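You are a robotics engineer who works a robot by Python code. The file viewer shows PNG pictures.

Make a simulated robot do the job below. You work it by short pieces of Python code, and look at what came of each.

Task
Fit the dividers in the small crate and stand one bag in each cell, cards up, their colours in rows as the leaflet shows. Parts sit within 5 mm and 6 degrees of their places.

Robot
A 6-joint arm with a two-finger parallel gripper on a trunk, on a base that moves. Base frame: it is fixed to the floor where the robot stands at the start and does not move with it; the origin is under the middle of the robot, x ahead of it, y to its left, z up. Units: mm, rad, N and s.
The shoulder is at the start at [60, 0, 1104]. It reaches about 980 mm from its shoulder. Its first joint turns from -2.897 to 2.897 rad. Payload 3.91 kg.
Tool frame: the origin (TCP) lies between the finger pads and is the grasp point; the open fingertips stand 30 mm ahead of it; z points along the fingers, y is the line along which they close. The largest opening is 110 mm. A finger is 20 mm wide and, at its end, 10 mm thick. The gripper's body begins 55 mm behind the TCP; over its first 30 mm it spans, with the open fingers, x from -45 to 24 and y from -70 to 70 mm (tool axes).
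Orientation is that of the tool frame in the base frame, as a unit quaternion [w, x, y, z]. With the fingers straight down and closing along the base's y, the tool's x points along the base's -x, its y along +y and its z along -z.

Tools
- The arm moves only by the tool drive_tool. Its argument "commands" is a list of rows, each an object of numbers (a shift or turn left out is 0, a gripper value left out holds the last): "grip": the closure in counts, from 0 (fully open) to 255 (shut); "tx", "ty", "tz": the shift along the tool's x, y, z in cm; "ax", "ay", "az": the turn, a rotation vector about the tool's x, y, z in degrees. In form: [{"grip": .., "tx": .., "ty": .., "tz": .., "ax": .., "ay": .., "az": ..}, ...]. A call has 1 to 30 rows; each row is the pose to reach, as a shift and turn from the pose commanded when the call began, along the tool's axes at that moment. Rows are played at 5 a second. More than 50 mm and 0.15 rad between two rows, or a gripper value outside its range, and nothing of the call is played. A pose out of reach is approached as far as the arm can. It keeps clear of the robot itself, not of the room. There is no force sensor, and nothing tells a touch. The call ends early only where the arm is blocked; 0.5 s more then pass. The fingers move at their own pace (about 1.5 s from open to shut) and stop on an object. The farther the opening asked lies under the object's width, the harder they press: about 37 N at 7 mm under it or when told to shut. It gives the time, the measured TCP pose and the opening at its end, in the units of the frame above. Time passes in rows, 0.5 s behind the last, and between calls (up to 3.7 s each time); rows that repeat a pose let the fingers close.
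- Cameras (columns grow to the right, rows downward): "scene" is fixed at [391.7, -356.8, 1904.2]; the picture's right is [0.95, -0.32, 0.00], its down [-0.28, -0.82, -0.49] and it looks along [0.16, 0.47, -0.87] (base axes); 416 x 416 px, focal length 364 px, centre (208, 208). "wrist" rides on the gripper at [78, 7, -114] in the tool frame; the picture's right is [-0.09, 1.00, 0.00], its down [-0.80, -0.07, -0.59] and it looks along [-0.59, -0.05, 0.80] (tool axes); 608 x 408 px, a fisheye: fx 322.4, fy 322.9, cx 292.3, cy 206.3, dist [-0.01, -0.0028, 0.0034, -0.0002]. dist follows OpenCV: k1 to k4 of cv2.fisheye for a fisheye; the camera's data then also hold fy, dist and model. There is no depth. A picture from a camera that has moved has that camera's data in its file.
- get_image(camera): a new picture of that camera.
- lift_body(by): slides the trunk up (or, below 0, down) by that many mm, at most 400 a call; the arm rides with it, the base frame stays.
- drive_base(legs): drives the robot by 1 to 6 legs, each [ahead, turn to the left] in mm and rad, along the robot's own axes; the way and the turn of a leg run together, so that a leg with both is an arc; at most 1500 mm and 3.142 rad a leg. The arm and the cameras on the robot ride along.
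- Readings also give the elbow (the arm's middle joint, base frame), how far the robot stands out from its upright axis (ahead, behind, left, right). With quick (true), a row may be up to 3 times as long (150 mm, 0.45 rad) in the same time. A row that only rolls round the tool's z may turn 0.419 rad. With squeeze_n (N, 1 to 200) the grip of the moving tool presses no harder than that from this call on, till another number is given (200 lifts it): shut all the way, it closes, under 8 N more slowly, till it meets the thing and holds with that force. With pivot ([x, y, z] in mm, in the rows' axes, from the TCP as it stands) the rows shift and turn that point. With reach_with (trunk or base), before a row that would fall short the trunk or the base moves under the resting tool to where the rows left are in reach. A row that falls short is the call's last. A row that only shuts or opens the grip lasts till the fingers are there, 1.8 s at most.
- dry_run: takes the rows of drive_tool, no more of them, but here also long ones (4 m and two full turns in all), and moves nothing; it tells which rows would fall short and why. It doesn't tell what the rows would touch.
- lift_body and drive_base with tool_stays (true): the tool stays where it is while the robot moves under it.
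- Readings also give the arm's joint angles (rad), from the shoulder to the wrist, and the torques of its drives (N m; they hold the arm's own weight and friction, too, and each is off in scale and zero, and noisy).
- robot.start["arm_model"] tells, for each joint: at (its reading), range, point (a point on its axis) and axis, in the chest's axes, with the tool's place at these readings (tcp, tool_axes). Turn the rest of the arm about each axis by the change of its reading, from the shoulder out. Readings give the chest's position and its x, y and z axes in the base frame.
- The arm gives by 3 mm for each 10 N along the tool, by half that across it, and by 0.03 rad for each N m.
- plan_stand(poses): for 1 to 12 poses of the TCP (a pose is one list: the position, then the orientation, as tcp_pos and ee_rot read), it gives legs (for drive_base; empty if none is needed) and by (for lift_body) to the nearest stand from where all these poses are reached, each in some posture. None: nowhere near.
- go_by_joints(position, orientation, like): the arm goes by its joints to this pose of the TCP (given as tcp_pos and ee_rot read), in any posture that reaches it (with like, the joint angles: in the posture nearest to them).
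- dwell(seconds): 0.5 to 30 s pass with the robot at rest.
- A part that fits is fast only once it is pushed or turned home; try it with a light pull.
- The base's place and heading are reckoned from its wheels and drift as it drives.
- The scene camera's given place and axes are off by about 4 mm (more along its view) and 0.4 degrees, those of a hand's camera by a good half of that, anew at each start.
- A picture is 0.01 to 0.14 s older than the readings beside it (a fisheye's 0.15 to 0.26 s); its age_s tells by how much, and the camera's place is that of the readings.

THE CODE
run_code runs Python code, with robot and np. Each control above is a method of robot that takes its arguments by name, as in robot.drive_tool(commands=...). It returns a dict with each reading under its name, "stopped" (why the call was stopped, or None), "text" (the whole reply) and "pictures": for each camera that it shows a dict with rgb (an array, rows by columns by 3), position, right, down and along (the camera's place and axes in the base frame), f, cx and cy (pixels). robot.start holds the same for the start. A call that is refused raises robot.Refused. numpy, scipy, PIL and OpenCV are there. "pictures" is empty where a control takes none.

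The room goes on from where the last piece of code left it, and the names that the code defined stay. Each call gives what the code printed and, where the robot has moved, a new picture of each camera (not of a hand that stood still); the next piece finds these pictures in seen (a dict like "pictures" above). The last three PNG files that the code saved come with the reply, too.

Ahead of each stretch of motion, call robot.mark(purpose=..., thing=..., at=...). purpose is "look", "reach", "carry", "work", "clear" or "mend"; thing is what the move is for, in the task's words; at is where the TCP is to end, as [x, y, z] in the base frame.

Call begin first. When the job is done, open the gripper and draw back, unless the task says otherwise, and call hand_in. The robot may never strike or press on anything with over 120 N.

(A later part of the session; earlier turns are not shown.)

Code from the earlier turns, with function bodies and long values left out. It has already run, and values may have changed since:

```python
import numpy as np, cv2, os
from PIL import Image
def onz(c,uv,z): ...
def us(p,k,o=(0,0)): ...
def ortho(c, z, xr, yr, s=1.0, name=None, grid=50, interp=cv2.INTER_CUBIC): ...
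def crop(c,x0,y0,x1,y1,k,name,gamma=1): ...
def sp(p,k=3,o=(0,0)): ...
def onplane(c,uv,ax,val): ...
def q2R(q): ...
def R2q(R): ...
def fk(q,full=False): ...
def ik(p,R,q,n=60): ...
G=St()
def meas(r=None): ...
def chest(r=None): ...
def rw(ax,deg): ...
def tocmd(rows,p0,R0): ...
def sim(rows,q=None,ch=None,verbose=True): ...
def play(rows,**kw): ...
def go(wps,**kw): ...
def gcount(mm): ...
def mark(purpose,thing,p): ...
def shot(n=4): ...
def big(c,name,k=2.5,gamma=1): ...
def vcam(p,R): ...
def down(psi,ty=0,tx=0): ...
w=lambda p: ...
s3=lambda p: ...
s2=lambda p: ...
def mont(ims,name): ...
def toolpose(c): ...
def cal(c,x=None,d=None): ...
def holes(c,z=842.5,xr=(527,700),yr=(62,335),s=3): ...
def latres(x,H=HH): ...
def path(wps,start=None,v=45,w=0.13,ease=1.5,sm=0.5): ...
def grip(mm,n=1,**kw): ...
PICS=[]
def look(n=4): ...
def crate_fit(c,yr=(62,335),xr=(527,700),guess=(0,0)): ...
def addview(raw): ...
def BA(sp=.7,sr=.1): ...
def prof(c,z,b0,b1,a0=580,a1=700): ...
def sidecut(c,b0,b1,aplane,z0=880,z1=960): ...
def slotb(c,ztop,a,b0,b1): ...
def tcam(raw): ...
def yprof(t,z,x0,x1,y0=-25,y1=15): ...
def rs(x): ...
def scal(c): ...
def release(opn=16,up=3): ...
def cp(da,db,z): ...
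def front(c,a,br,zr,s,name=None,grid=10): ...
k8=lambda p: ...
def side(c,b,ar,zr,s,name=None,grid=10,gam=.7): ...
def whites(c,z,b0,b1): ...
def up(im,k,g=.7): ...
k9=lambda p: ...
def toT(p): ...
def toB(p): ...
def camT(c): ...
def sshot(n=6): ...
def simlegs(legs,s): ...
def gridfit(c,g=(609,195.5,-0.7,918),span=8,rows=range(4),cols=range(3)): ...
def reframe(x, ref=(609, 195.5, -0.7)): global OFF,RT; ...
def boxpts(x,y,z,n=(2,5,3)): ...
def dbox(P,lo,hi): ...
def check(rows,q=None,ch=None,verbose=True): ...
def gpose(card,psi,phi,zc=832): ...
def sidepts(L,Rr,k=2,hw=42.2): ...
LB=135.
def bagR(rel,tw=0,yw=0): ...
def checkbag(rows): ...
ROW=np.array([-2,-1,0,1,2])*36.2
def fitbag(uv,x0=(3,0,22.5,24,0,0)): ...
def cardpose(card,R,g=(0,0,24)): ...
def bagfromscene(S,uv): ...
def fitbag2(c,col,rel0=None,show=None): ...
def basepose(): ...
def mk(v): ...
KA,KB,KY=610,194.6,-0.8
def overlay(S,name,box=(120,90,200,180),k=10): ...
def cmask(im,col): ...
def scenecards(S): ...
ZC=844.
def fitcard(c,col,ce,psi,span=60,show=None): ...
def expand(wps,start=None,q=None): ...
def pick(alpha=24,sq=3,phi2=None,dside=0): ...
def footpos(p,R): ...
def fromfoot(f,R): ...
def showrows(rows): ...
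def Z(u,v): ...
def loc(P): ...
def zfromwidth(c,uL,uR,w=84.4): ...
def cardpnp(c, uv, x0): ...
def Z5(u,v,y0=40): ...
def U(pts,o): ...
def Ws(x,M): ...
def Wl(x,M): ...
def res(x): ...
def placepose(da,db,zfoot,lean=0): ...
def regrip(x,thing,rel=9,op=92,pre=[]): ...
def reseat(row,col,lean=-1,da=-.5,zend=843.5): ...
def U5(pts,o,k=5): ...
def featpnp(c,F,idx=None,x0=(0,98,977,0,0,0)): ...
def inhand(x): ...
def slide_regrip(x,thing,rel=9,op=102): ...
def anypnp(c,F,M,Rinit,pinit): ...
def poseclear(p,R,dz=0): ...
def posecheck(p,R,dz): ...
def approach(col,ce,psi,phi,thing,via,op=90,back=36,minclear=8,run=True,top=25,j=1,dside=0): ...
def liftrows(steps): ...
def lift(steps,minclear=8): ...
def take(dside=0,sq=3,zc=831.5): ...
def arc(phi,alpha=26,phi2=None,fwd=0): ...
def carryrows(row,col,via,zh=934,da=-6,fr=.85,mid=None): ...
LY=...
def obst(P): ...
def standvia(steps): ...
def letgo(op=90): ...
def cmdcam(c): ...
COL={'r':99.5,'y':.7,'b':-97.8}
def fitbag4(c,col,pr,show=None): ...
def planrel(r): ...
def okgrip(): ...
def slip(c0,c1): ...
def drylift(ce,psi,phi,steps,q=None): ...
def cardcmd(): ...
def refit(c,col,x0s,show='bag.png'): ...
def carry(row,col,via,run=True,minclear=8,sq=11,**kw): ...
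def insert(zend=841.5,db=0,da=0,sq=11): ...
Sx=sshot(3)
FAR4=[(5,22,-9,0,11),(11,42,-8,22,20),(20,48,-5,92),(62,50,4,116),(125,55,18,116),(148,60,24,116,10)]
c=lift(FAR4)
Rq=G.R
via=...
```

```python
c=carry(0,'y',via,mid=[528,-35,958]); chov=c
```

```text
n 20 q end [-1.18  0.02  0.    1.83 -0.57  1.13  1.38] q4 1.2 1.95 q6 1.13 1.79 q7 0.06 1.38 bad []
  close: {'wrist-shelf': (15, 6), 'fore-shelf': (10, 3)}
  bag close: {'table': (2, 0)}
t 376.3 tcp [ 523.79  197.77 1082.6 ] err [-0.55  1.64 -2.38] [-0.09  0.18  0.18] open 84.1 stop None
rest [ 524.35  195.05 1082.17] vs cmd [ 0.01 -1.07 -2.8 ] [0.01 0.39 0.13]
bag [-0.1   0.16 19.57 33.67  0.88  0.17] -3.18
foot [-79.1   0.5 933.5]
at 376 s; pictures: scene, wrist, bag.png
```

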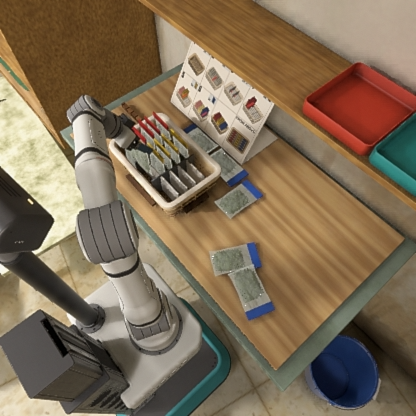

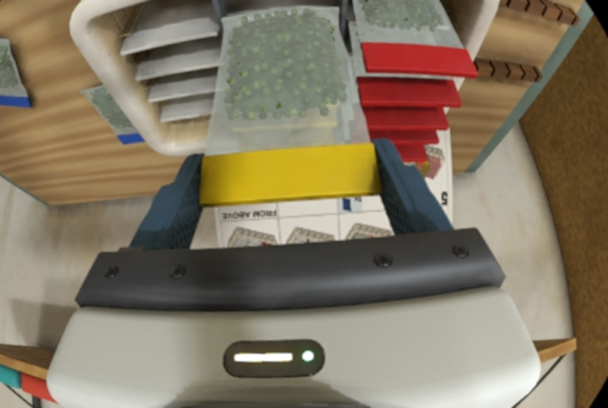

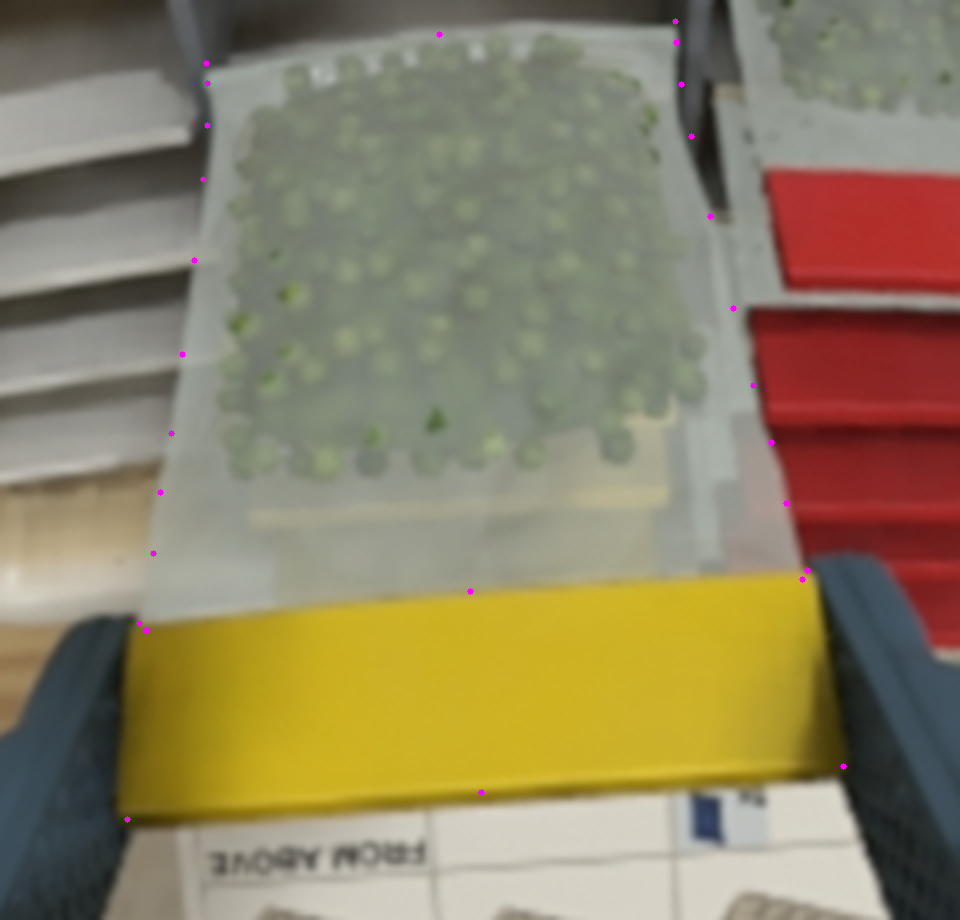

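```python
xb=G.xb2.copy(); xb[3]-=.3; G.bag=(xb[:3],bagR(*xb[3:]))
c=insert(zend=842,db=-.5); slip(chov,c)
```

```text
n 8 q end [-1.15  0.1   0.    1.99 -0.62  0.92  1.5 ] q4 1.84 1.99 q6 0.92 1.11 q7 1.4 1.52 bad []
  close: {}
t 378.3 tcp [532.53 196.2  990.7 ] err [ 0.94  0.67 -2.94] [-0.16  0.25  0.07] open 84.1 stop None
rest [533.05 195.07 992.64] vs cmd [ 1.46 -0.46 -1.  ] [-0.08  0.15  0.11]
slip px 0 0 0.8
at 378 s; pictures: scene, wrist, m1.png
```

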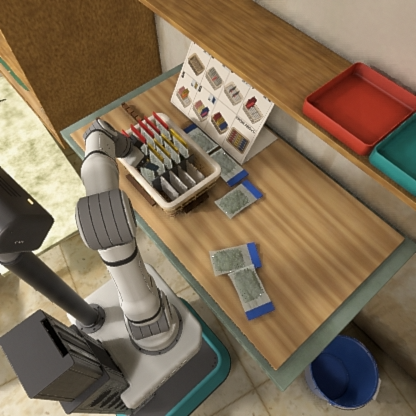

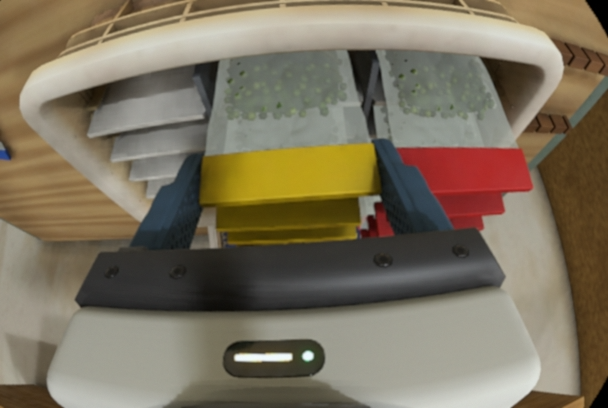

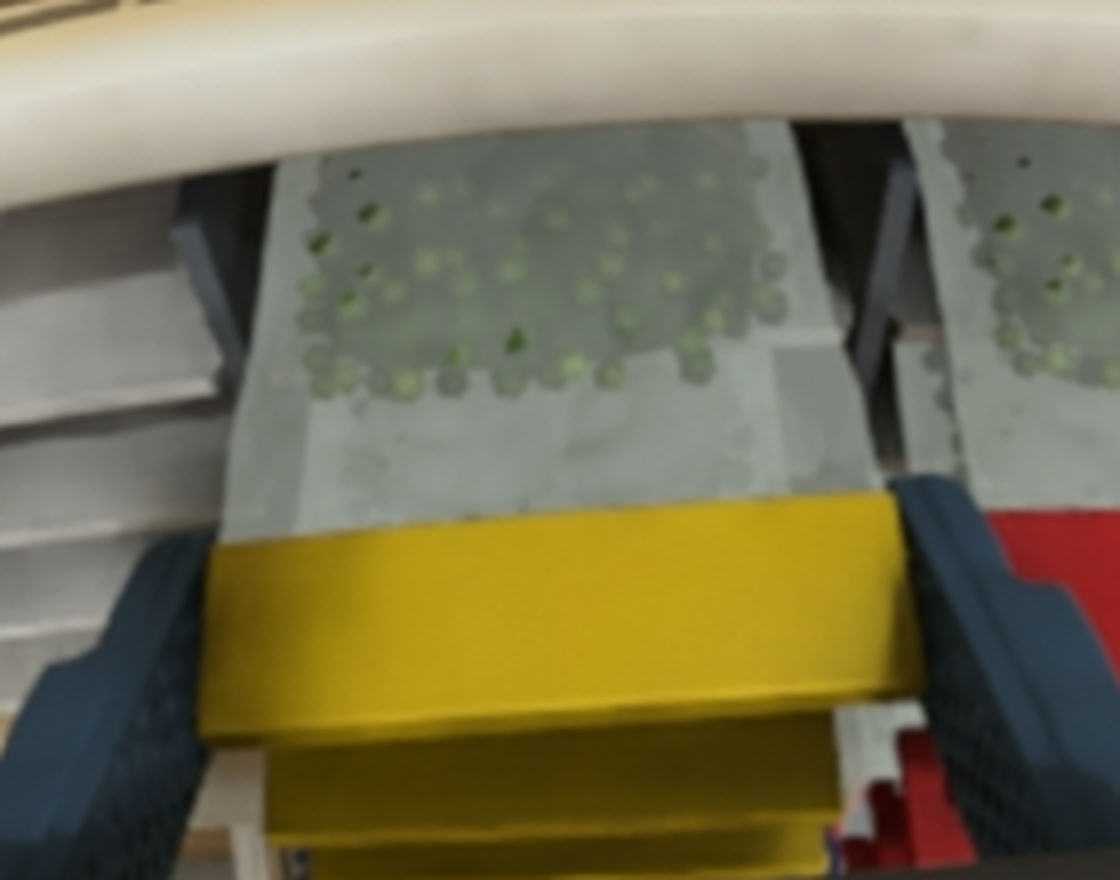

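```python
letgo(89)
c=look(2); Image.fromarray(up(c['rgb'][20:240,150:430],4,1.1)).save('m1.png')
ly=LY.pop('B5')
via=[dict(p=G.p+[-10,0,46],v=25),dict(p=G.p+[-6,-45,56]),dict(p=[535,-50,1010],R=down(150,-12))]
c=approach('b',ly[:2],ly[2],38,'blue bag',via,op=96,top=18,j=0)
Sx=sshot(3); Image.fromarray(up(Sx['rgb'][95:200,110:215],9,.9)).save('o.png')
```

```text
t 379.1 tcp [532.57 196.29 990.5 ] err [ 0.97  0.77 -3.14] [-0.16  0.25  0.07] open 89.1 stop None
rest [533.18 195.13 992.44] vs cmd [ 1.59 -0.39 -1.2 ] [-0.08  0.15  0.12]
n 25 q end [1.   0.25 0.   2.28 0.56 1.14 0.52] q4 1.93 2.4 q6 0.95 1.27 q7 0.52 1.48 bad []
  close: {}
  tips 20 zmax 1046.0
t 382.5 tcp [ 517.98 -195.53  967.5 ] err [ 20.97 211.08  76.9 ] [-29.75 -11.09  43.4 ] open 93.1 stop None
rest [ 519.31 -196.4   967.67] vs cmd [ 22.29 210.21  77.08] [-29.76 -11.05  43.32]
Traceback (most recent call last):
  File "code178", line 5, in <module>
    c=approach('b',ly[:2],ly[2],38,'blue bag',via,op=96,top=18,j=0)
  File "code132", line 17, in approach
    c=look(4); G.job=(col,phi,thing); G.card=fitcard(c,col,ce,psi,show='card.png'); G.hov=c
                                             ~~~~~~~^^^^^^^^^^^^^^^^^^^^^^^^^^^^^^
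  File "code83", line 20, in fitcard
    _,a0,b0=min(cs)
            ~~~^^^^
ValueError: min() iterable argument is empty
at 383 s; pictures: scene, wrist, m1.png
```

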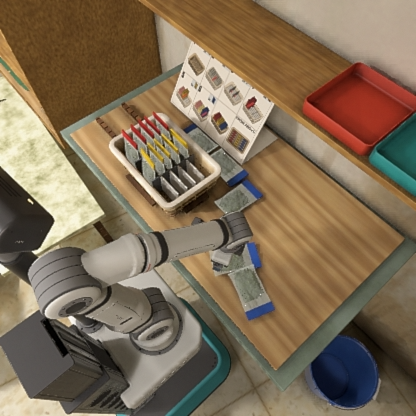

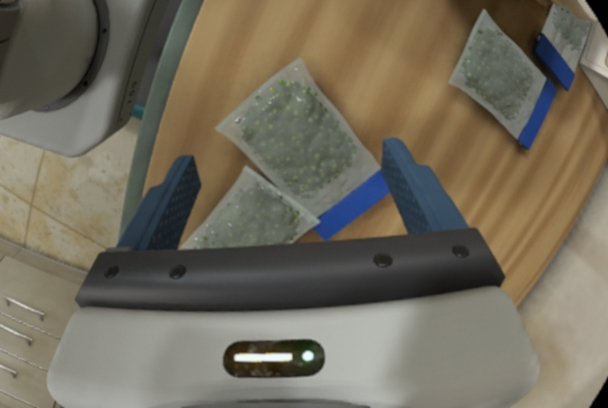

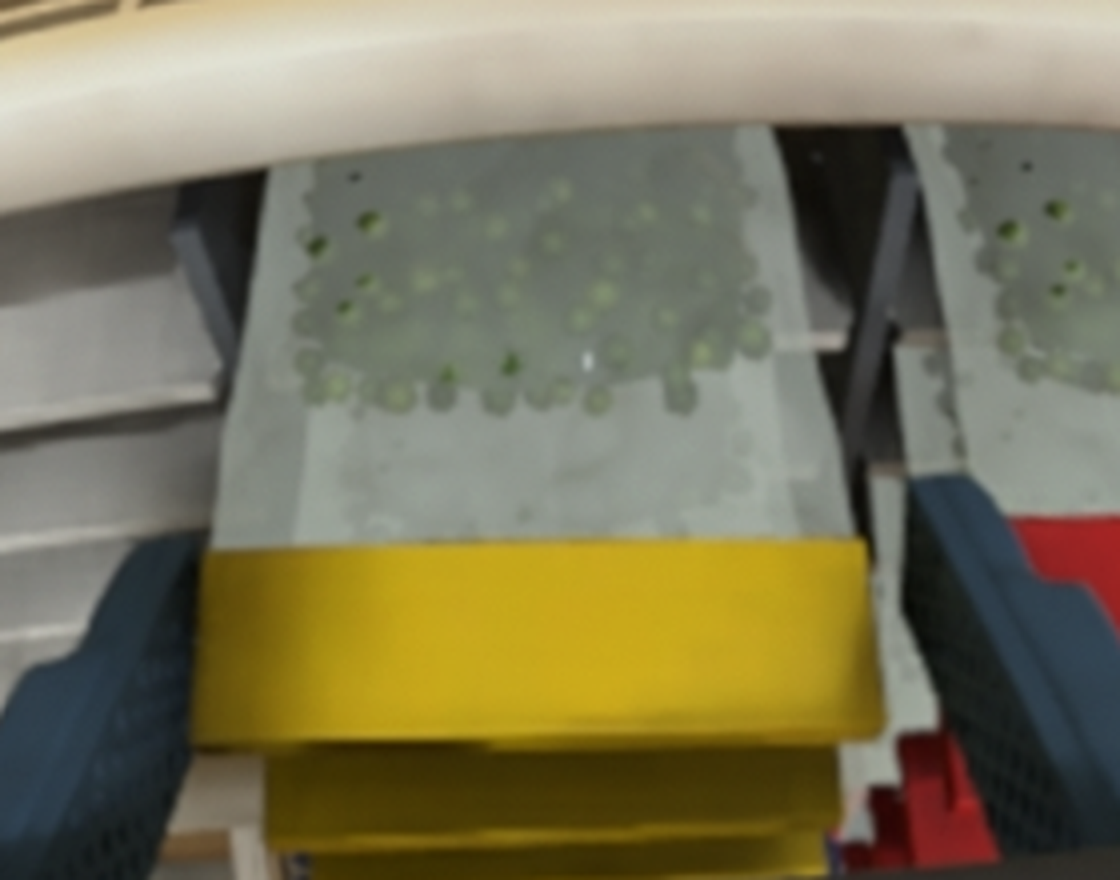

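```python
print(G.r['text'])
Sx=sshot(3); big(Sx,'s.png',2.5)
```

```text
time: 382.5
tcp_pos: [559.0, 9.1, 967.5]
ee_rot: [-0.041, 0.335, 0.937, 0.094]
opening: 93.1
joint angles: [0.19, -0.312, 0.0, 2.396, 0.236, 1.045, 0.761]
joint torques: [-0.73, -2.42, -1.65, -7.1, -0.02, 0.05, 0.06]
elbow: [228.2, -98.0, 1316.3]
out of reach, approached as far as the arm can: row 14 (row 14: the arm would meet the robot's body; short by 15.0 mm and 0.07 rad)
joints allow a turn about the tool's z of: [2.094, -3.665]
trunk travel left (down, up): [-349.0, 261.0]
robot x, y, heading: [256.8, -102.7, 0.382]
stands out: [381.0, 260.0, 263.0, 263.0]
chest position: [258.2, -100.9, 924.4]
chest axes: [[0.9288, 0.3706, 0.0], [-0.3706, 0.9288, 0.0], [0.0, 0.0, 1.0]]
at 383 s; pictures: s.png
```

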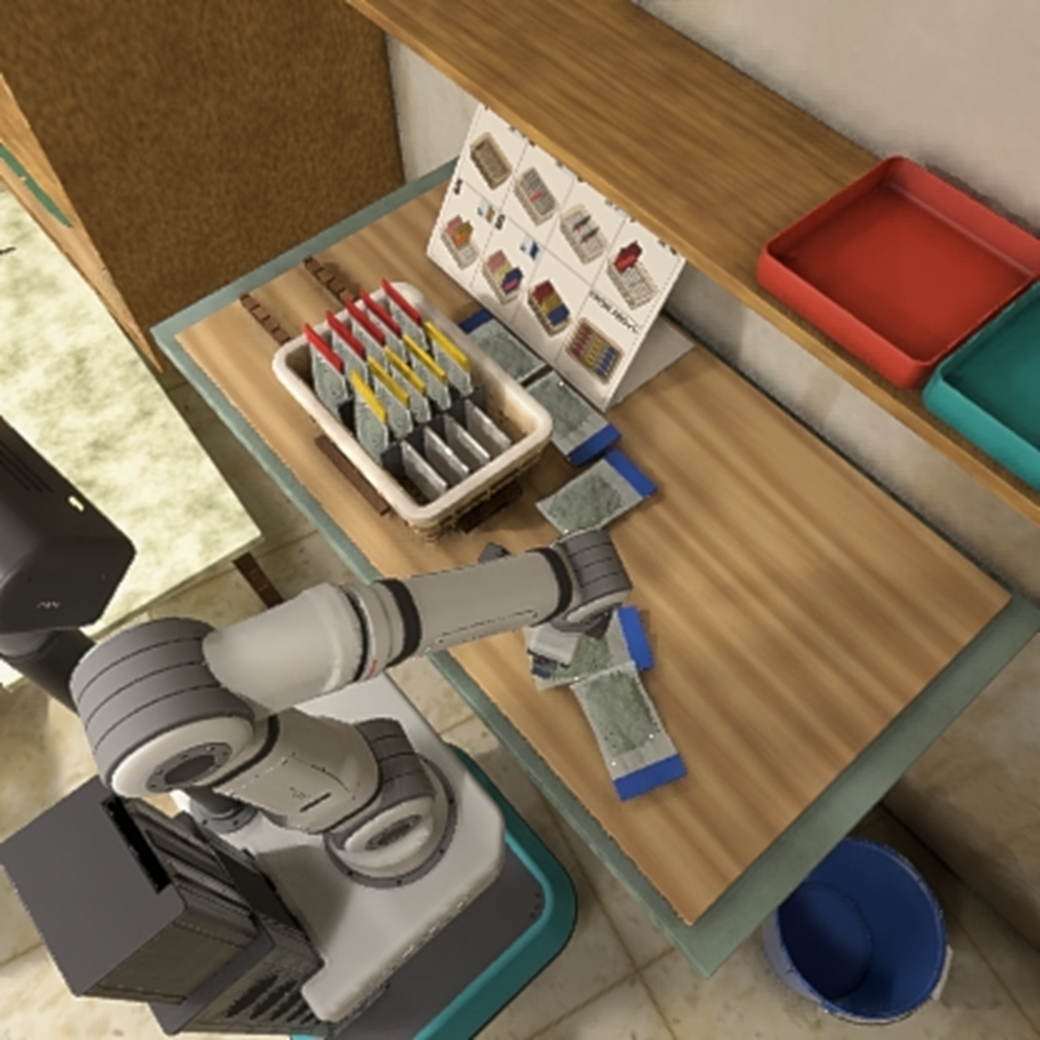

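```python
pt,Rt=toolpose(PICS[-1]); pm,Rm=meas(); G.p=(pt*.7+pm*.3); G.R=Rt; G.grip=gcount(93.1)
play0=play
def dry(rows):
    r=robot.dry_run(commands=tocmd(rows[:30],G.p,G.R)); return r['text']
def play(rows,**kw):
    if len(rows)>3:
        tx=dry(rows)
        if 'short' in tx and 'no row' not in tx.lower() and 'none' not in tx.lower()[:60]: print(tx); raise RuntimeError('dry')
    r=play0(rows,**kw)
    if 'out of reach' in r['text']: print(r['text']); G.p,G.R=meas(); raise RuntimeError('short')
    return r
via=[dict(p=[560,-255,950],R=down(108,18))]
rows=approach('b',ly[:2],ly[2],38,'blue bag',via,op=97,top=14,j=0,run=False); print(dry(rows)); print(sim(rows,verbose=False)[0][:,:2].round(2).tolist())
```

```text
n 13 q end [1.   0.25 0.   2.28 0.56 1.14 0.52] q4 2.2 2.37 q6 1.07 1.26 q7 0.52 0.74 bad []
  close: {}
  tips 31 zmax 964.0
would fall short: row 1, 2, 3, 4, 5, 6, 7, 8, 9, 10, 11 (row 1: the arm would meet the robot's body; short by 12.0 mm and 0.052 rad; another posture of the arm reaches the last pose; with reach_with the robot looks for a place from which the rows are in reach)
[[0.24, -0.26], [0.32, -0.14], [0.4, -0.05], [0.51, -0.02], [0.63, 0.01], [0.74, 0.04], [0.85, 0.09], [0.95, 0.14], [1.03, 0.19], [1.04, 0.21], [1.04, 0.22]]
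at 383 s; pictures: scene, wrist
```

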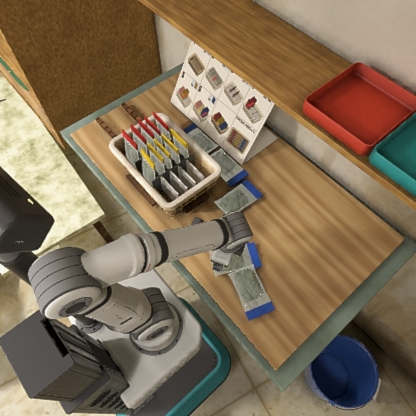

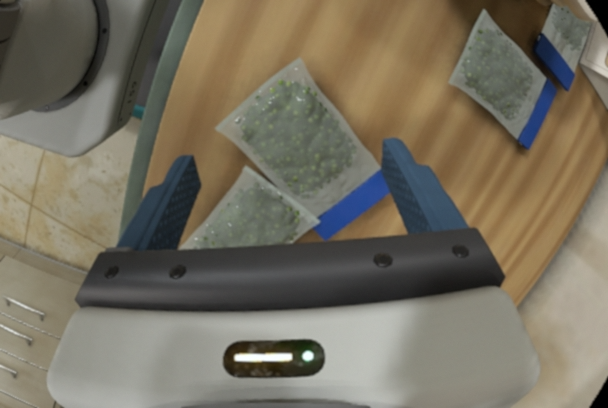

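```python
for d in ([0,0,0],[10,0,0],[30,0,0],[0,-10,0],[0,10,0],[0,0,10],[0,0,-10],[30,10,0]):
    print(d,dry([(G.p+d,G.R,G.grip)]))
```

```text
[0, 0, 0] every row is in reach
[10, 0, 0] every row is in reach
[30, 0, 0] every row is in reach
[0, -10, 0] would fall short: row 1 (row 1: the arm would meet the robot's body; short by 10.0 mm and 0.0 rad; the last pose is in reach with the trunk moved by 50.0 mm; with reach_with the robot looks for a place from which the rows are in reach)
[0, 10, 0] every row is in reach
[0, 0, 10] every row is in reach
[0, 0, -10] every row is in reach
[30, 10, 0] every row is in reach
at 383 s; pictures: scene, wrist
```

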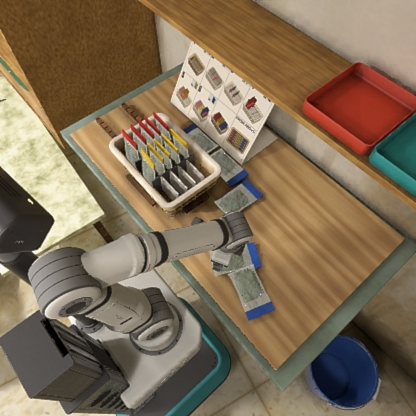

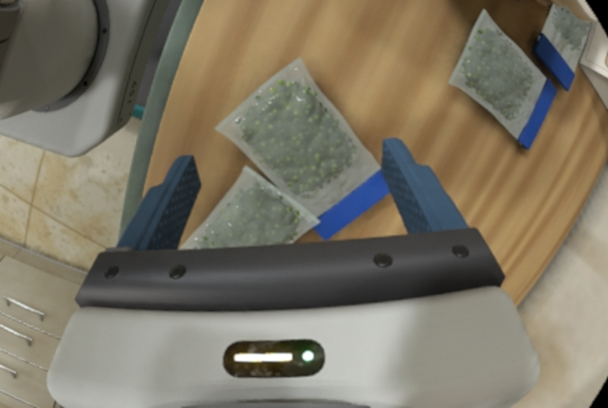

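```python
def play(rows,**kw):
    if len(rows)>3:
        tx=dry(rows)
        if 'every row is in reach' not in tx: print(tx); raise RuntimeError('dry')
    r=play0(rows,**kw)
    if 'out of reach' in r['text']: print(r['text']); G.p,G.R=meas(); raise RuntimeError('short')
    return r
via=[dict(p=G.p+[38,-6,-8]),dict(p=[572,-262,945],R=down(108,18))]
c=approach('b',ly[:2],ly[2],38,'blue bag',via,op=97,top=14,j=0)
Sx=sshot(3); Image.fromarray(up(Sx['rgb'][95:200,110:215],9,.9)).save('o.png')
```

```text
n 13 q end [1.   0.25 0.   2.28 0.56 1.14 0.52] q4 2.2 2.36 q6 1.02 1.26 q7 0.52 0.75 bad []
  close: {}
  tips 31 zmax 963.0
t 385.1 tcp [ 495.46 -404.57  892.3 ] err [-1.55  2.05  1.7 ] [-0.04 -0.32 -0.1 ] open 97.2 stop None
rest [ 496.54 -406.3   892.09] vs cmd [-0.47  0.31  1.49] [ 0.02 -0.52 -0.12]
card [ 509.43 -370.3    70.8     0.96] -3.82 moved [0.43 0.7 ]
at 385 s; pictures: scene, wrist, card.png, o.png
```

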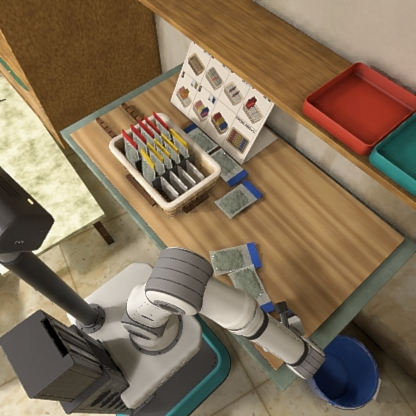

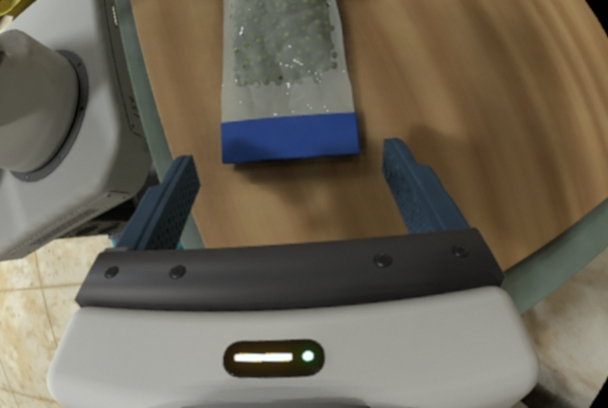

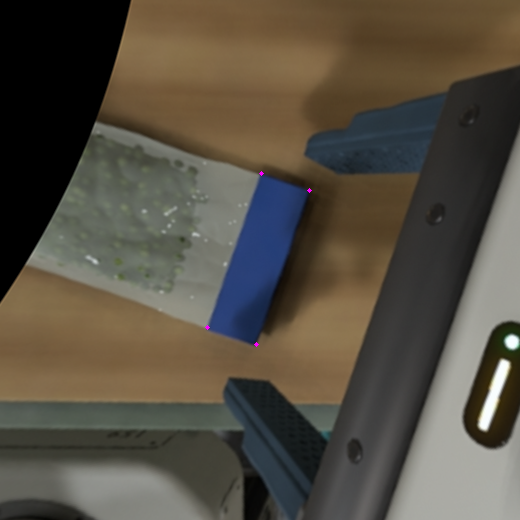

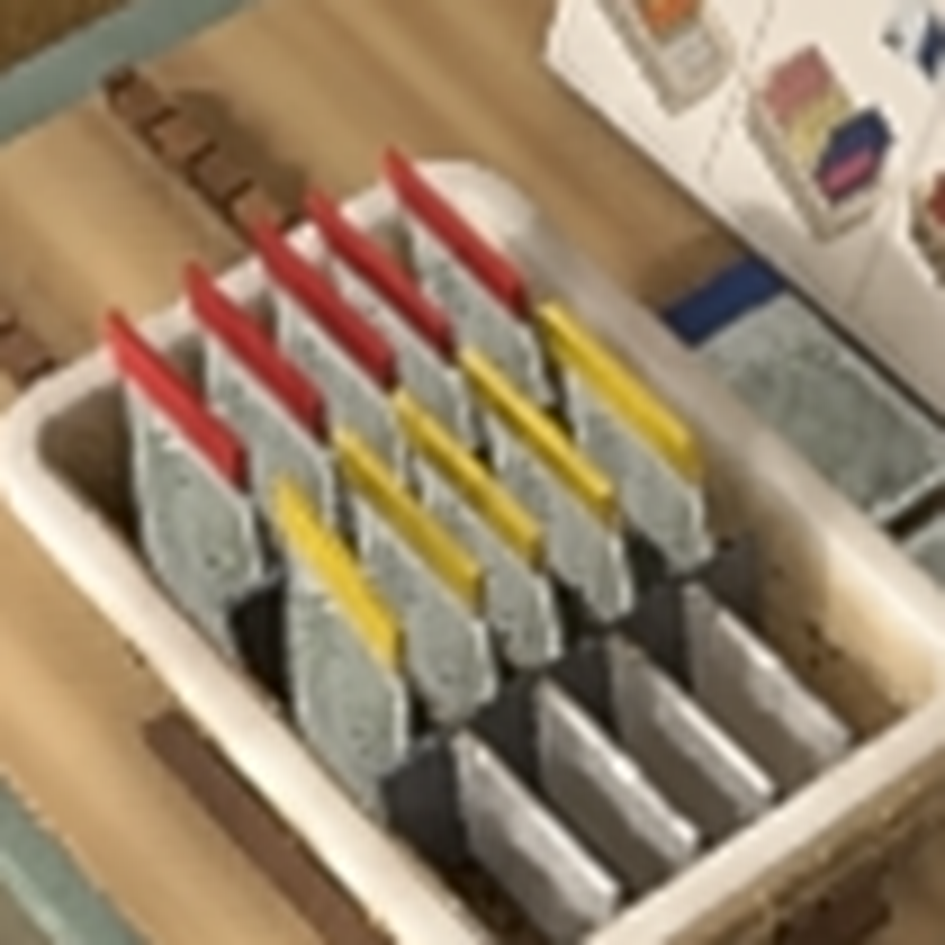

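```python
k=[k for k in PICS if np.allclose(toolpose(k)[0],[818,-166,920],atol=3)][-1]
fitcard(cal(k),'b',(783,-57),178)
print(ZC, scenecards(Sx))
cc=cmdcam(c); Image.fromarray(up(c['rgb'][0:190,200:380],6,.8)).save('m1.png')
ortho(Sx,845,(430,700),(-450,-120),3,'o.png')
```

```text
card [782.33 -56.55 177.66   0.99] -3.59 moved [-0.67  0.45]
844.0 [('y', [736.9, 288.8], np.float64(1.2), 1231), ('b', [781.9, 7.7], np.float64(90.0), 2203), ('b', [787.5, -58.4], np.float64(177.5), 2153), ('b', [621.5, -238.0], np.float64(152.8), 2122)]
at 385 s; pictures: m1.png, o.png
```

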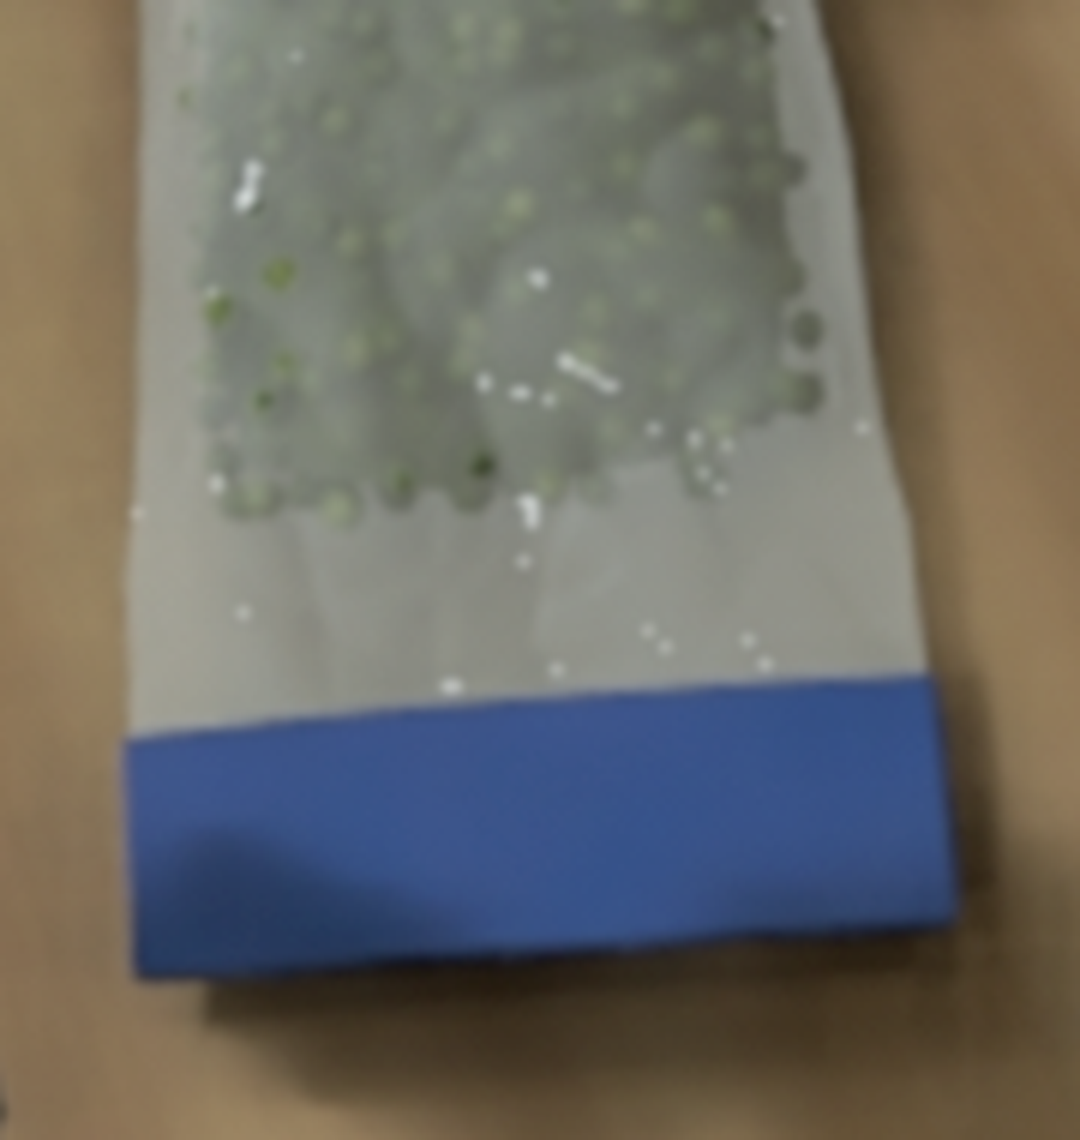

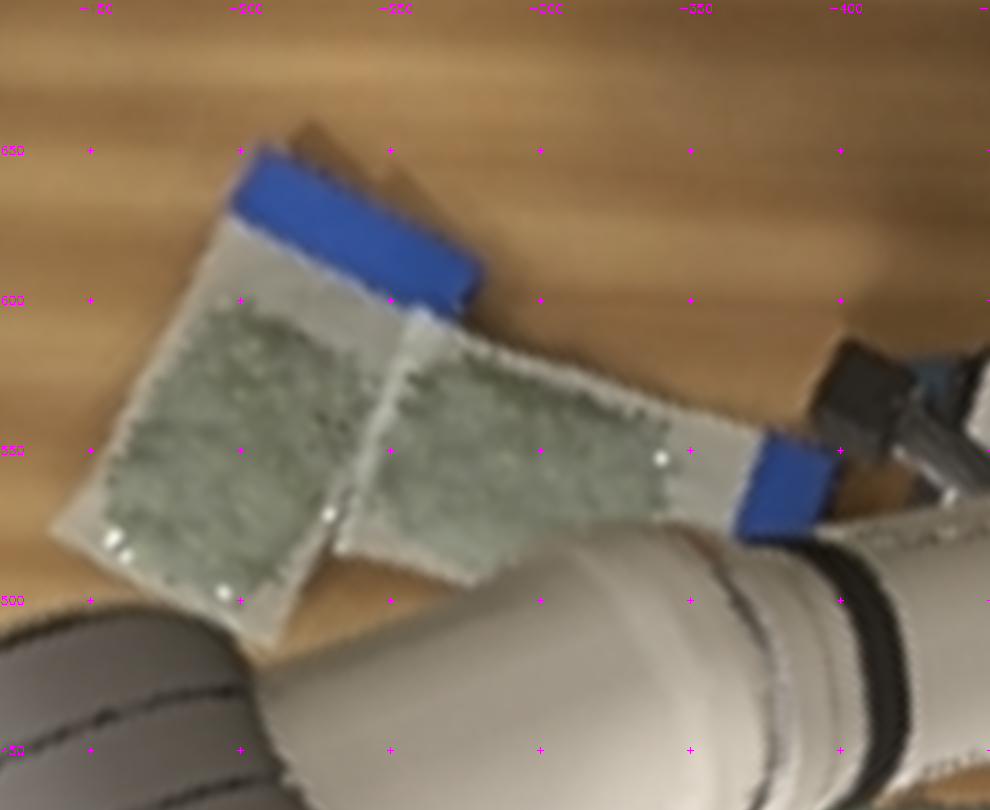

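```python
ZC=839.; x=cardcmd(); ZC=844.
phi=14; card=x[:2]; psi=x[2]; R=down(psi,phi); f=np.radians(phi); zt=830.2+30*np.cos(f)+10*np.sin(f); s=(zt-837.5)/np.cos(f); p=np.r_[card-R[:2,2]*s,zt]; print(p,s)
G.job=('b',phi,'blue bag'); e=G.p-p; e=e-R[:,1]*(e@R[:,1])
rows=path(expand([dict(p=p+[0,0,14]+e*[.25,.25,0],R=R,v=15),dict(p=p+[0,0,5],v=12),dict(p=p,v=6)])); Qs,bad,best=check(rows); assert not bad
mark('reach','blue bag',p); play(rows)
r=grip(0,n=2,squeeze_n=3)
if r['opening']>84.55: r=grip(0,n=2)
assert 83<r['opening']<85
G.tk=(card,psi,phi,s)
c=lift([(-4,14,15,0,11),(-10,36,24,0,16),(-6,54,33,0,16),(-3,61,35,0,8)]); okgrip(); print(footpos(G.p,G.R))
```

```text
card [ 510.09 -369.74   70.77    0.98] -3.82 moved [0.66 0.57]
[ 508.43 -374.5   861.73] 24.969800534177622
n 7 q end [0.79 0.07 0.   2.38 0.3  0.83 0.9 ] q4 2.23 2.38 q6 0.83 1.19 q7 0.58 0.9 bad []
  close: {}
t 386.9 tcp [ 508.67 -373.23  863.7 ] err [0.24 1.26 1.97] [ 0.29 -0.12  0.15] open 97.2 stop None
t 388.5 tcp [ 509.21 -373.23  863.7 ] err [0.78 1.26 1.97] [-0.18  0.07 -0.01] open 84.4 stop None
n 7 q end [0.98 0.1  0.   2.22 0.5  1.25 0.66] q4 2.22 2.37 q6 0.84 1.25 q7 0.66 0.9 bad []
  close: {}
t 390.4 tcp [ 504.15 -383.7   925.  ] err [-0.57  1.45  1.05] [-0.02 -0.28 -0.16] open 84.4 stop None
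rest [ 504.81 -384.65  925.99] vs cmd [0.1  0.5  2.03] [-0.14 -0.23 -0.28]
bag [ 1.45 -0.07 24.78 19.87  0.25  0.  ] -3.62
[ 546.07 -266.33  826.81]
at 390 s; pictures: scene, wrist, bag.png
```

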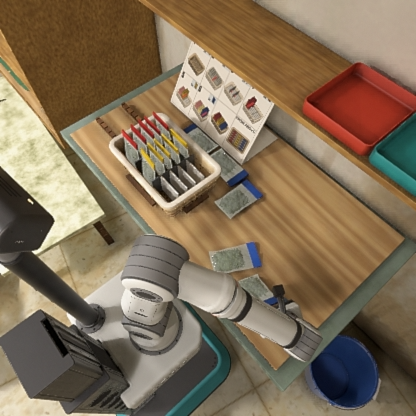

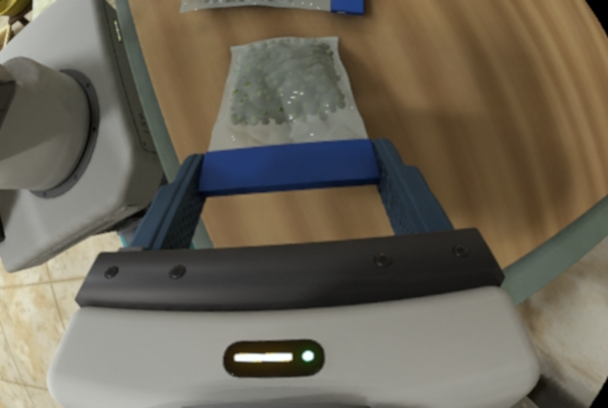

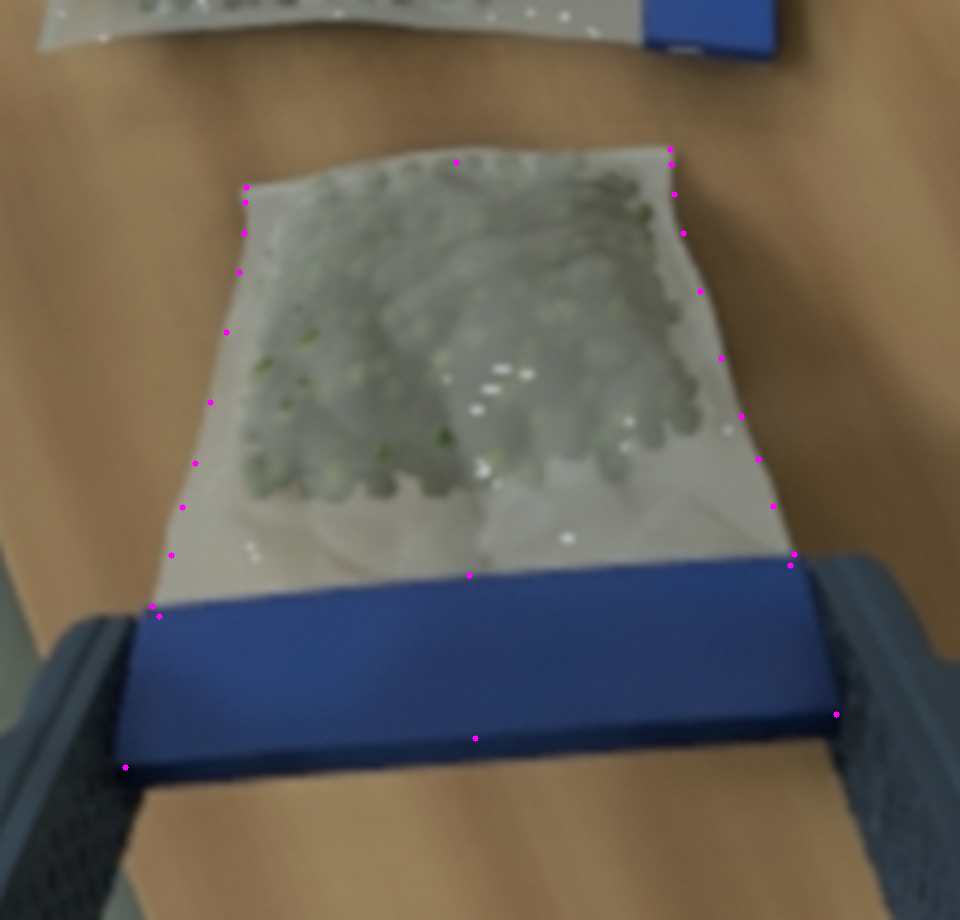

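```python
planrel(18.5)
via=[dict(p=G.p+[1,0,3],n=1),dict(p=G.p+[30,8,52],R=rw('z',8)@G.R,v=28),dict(p=G.p+[110,95,85],R=down(112,22))]
rows=carry(4,'b',via,run=False,mid=[665,-38,958]); print(dry(rows),sim(rows,verbose=False)[0][:,1].min())
```

```text
n 24 q end [-0.68  0.1   0.    1.66 -0.22  1.14  0.76] q4 1.63 2.22 q6 1.14 1.42 q7 0.58 0.76 bad []
  close: {}
  bag close: {'table': (8, 0), 'lying': (4, 1)}
[ 505. -385.  925.] [ 0.19  0.54 -0.82] [ 546. -268.  826.]
[ 512. -383.  937.] [ 0.17  0.55 -0.82] [ 549. -265.  838.]
[ 525. -380.  960.] [ 0.14  0.56 -0.82] [ 555. -259.  861.]
[ 540. -371.  978.] [ 0.09  0.55 -0.83] [ 559. -250.  876.]
[ 556. -354.  985.] [ 0.03  0.52 -0.85] [ 562. -236.  878.]
[ 572. -336.  991.] [-0.02  0.48 -0.88] [ 565. -224.  879.]
[ 588. -319.  998.] [-0.07  0.44 -0.9 ] [ 569. -213.  881.]
[ 605. -301. 1005.] [-0.12  0.38 -0.92] [ 574. -204.  883.]
[ 619. -280. 1014.] [-0.13  0.33 -0.94] [ 581. -192.  887.]
[ 630. -252. 1028.] [-0.11  0.28 -0.95] [ 591. -173.  895.]
[ 640. -224. 1042.] [-0.08  0.23 -0.97] [ 601. -155.  904.]
[ 648. -196. 1055.] [-0.05  0.19 -0.98] [ 611. -137.  912.]
[ 656. -169. 1068.] [-0.01  0.14 -0.99] [ 621. -118.  921.]
[ 662. -141. 1080.] [ 0.04  0.11 -0.99] [ 631. -100.  929.]
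[ 668. -113. 1091.] [ 0.08  0.07 -0.99] [641. -81. 938.]
[ 671.  -87. 1102.] [ 0.13  0.05 -0.99] [651. -63. 946.]
[ 675.  -60. 1112.] [ 0.19  0.02 -0.98] [661. -44. 955.]
[ 672.  -32. 1116.] [ 0.24  0.01 -0.97] [666. -23. 957.]
[ 666.   -2. 1116.] [ 0.29 -0.   -0.96] [669.  -0. 957.]
[ 667.   36. 1115.] [ 0.32 -0.   -0.95] [673.  36. 956.]
[ 670.   71. 1112.] [ 0.32 -0.   -0.95] [677.  71. 953.]
[ 672.   93. 1105.] [ 0.32 -0.   -0.95] [678.  93. 946.]
[ 672.   96. 1095.] [ 0.32 -0.   -0.95] [678.  96. 936.]
[ 672.   96. 1093.] [ 0.32 -0.   -0.95] [678.  96. 934.]
every row is in reach -0.03943728313158716
at 390 s; pictures: scene, wrist
```

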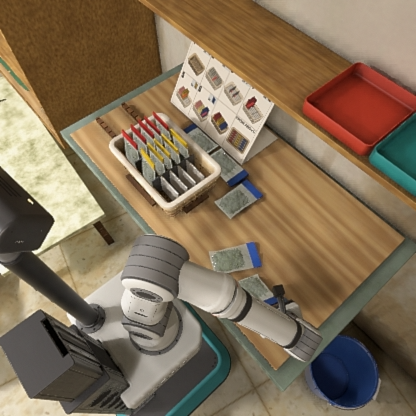

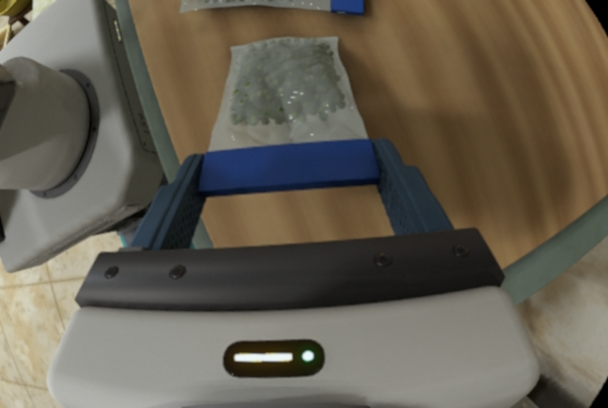

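```python
via=[dict(p=G.p+[1,0,3],n=1),dict(p=G.p+[22,-4,58],R=rw('z',6)@G.R,v=28),dict(p=G.p+[110,95,90],R=down(112,22))]
c=carry(4,'b',via,mid=[665,-38,958]); chov=c
Image.fromarray(up(c['rgb'][0:130,330:530],6,1.1)).save('m1.png')
```

```text
n 24 q end [-0.68  0.1   0.    1.66 -0.22  1.14  0.76] q4 1.63 2.22 q6 1.14 1.43 q7 0.58 0.76 bad []
  close: {}
  bag close: {'table': (9, 0), 'lying': (11, 0)}
t 395.6 tcp [ 671.23   97.16 1093.1 ] err [-0.5   1.19  0.14] [ 0.12 -0.26 -0.14] open 84.0 stop None
rest [ 671.96   97.27 1094.12] vs cmd [0.22 1.31 1.16] [ 0.2  -0.2  -0.09]
bag [ 1.48 -0.08 24.7  18.9   0.12  0.02] -3.55
foot [ 68.6 -97.9 934.1]
at 396 s; pictures: scene, wrist, bag.png, m1.png
```

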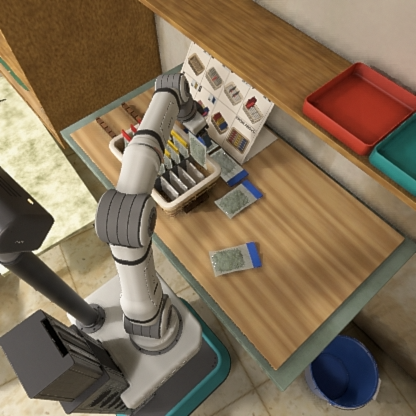

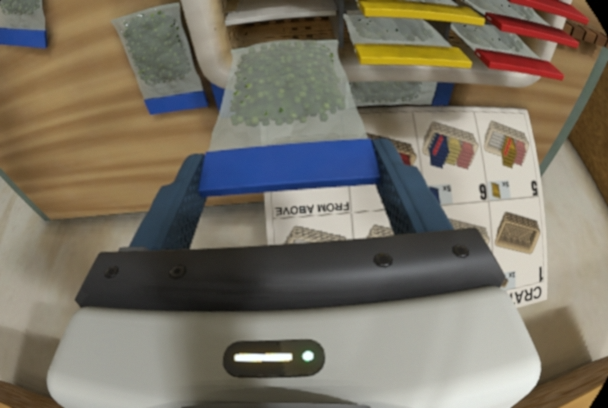

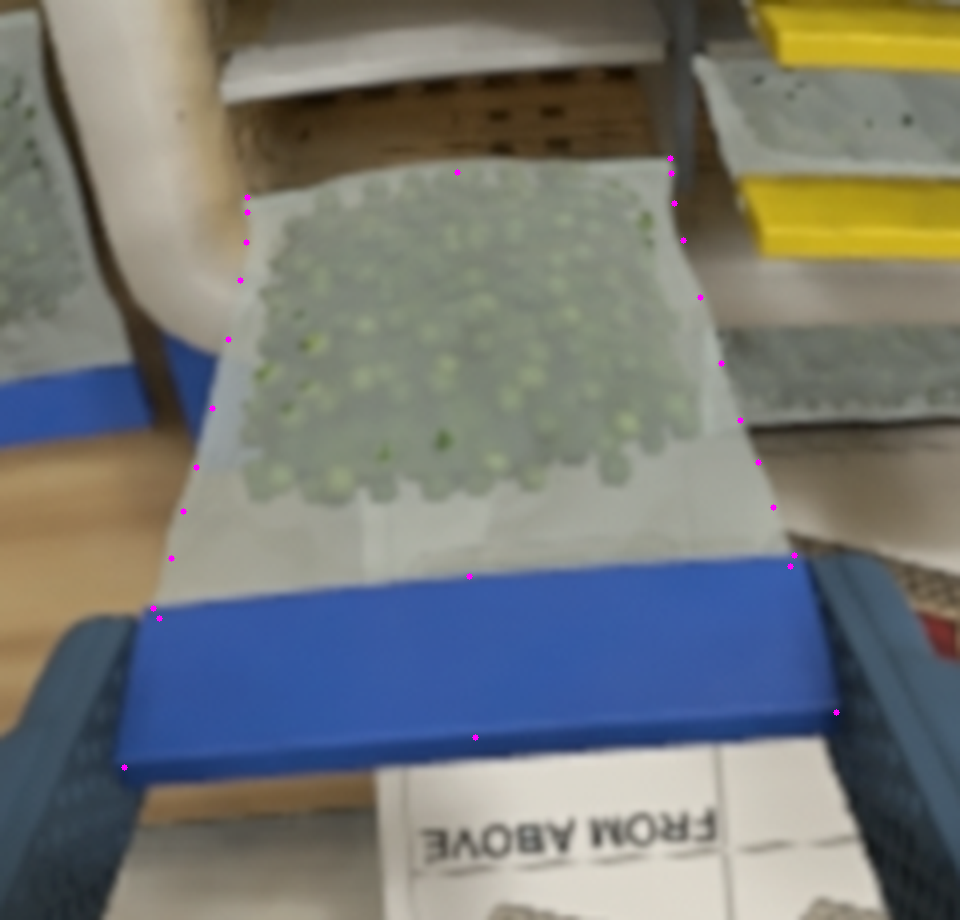

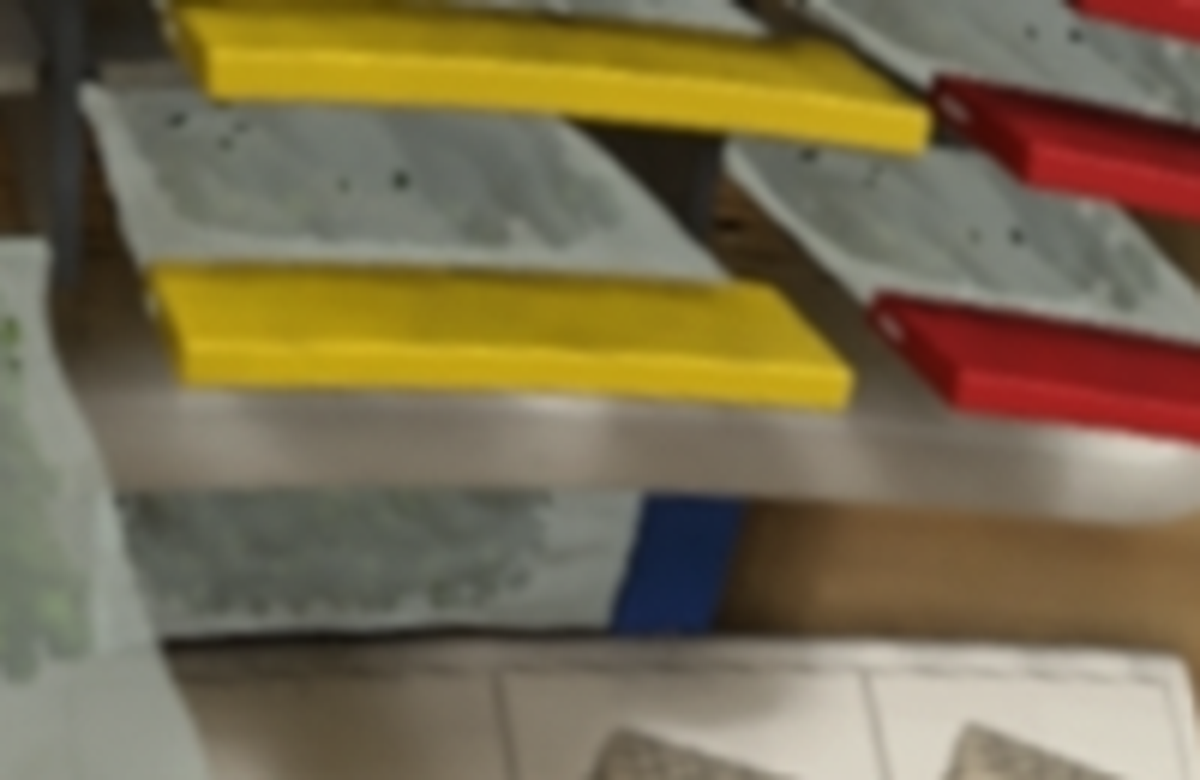

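```python
cc=cmdcam(c)
for n,u in [('div end',(223,88)),('div end far',(226,104)),('div slot',(664,45)),('div slot far',(666,62)),('cross',(678,190)),('cross',(694,190))]: print(n,loc(onz(cc,Z(*u),919)))
for u in U([(183,385),(848,408),(210,100),(925,152)],[330,0]): print('yellow',loc(onz(cc,u,988.5)))
print(meas()[0]-G.p)
```

```text
div end [  48.9 -143.2  919. ]
div end far [  52.7 -143.3  919. ]
div slot [ 48.8 -53.5 919. ]
div slot far [ 52.7 -53.1 919. ]
cross [ 83.8 -50.7 919. ]
cross [ 83.9 -47.2 919. ]
yellow [ 61.3 -47.3 988.5]
yellow [ 61.9  36.8 988.5]
yellow [ 26.5 -45.9 988.5]
yellow [ 26.3  38.  988.5]
[-0.5   1.19  0.14]
at 396 s; pictures: none, as the robot has not moved
```

```python
ROLL=1.8
def placepose(da,db,zfoot,lean=0):
    Rb=rw('z',KY)@rw('y',lean)@rw('x',ROLL)@down(180); R=Rb@G.bag[1].T
    foot=cp(da,db,zfoot)
    return foot-Rb[:,2]*LB-R@G.bag[0],R
COL['b']=-97.0
e,Re=placepose(ROW[4],COL['b'],842,-3); print(loc(e+Re@G.bag[0]))
c=insert(zend=842,da=-.4); slip(chov,c)
```

```text
[  65.3 -101.2  976.7]
n 9 q end [-0.69  0.1   0.    1.92 -0.3   0.82  0.88] q4 1.67 1.92 q6 0.82 1.12 q7 0.75 0.88 bad []
  close: {}
t 397.6 tcp [ 666.25   93.34 1000.9 ] err [1.09 1.45 0.69] [-0.21 -0.21  0.06] open 84.0 stop None
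rest [ 665.75   93.04 1001.19] vs cmd [0.59 1.16 0.99] [-0.11 -0.16 -0.11]
slip px 0 0 0.9
at 398 s; pictures: scene, wrist, m1.png
```

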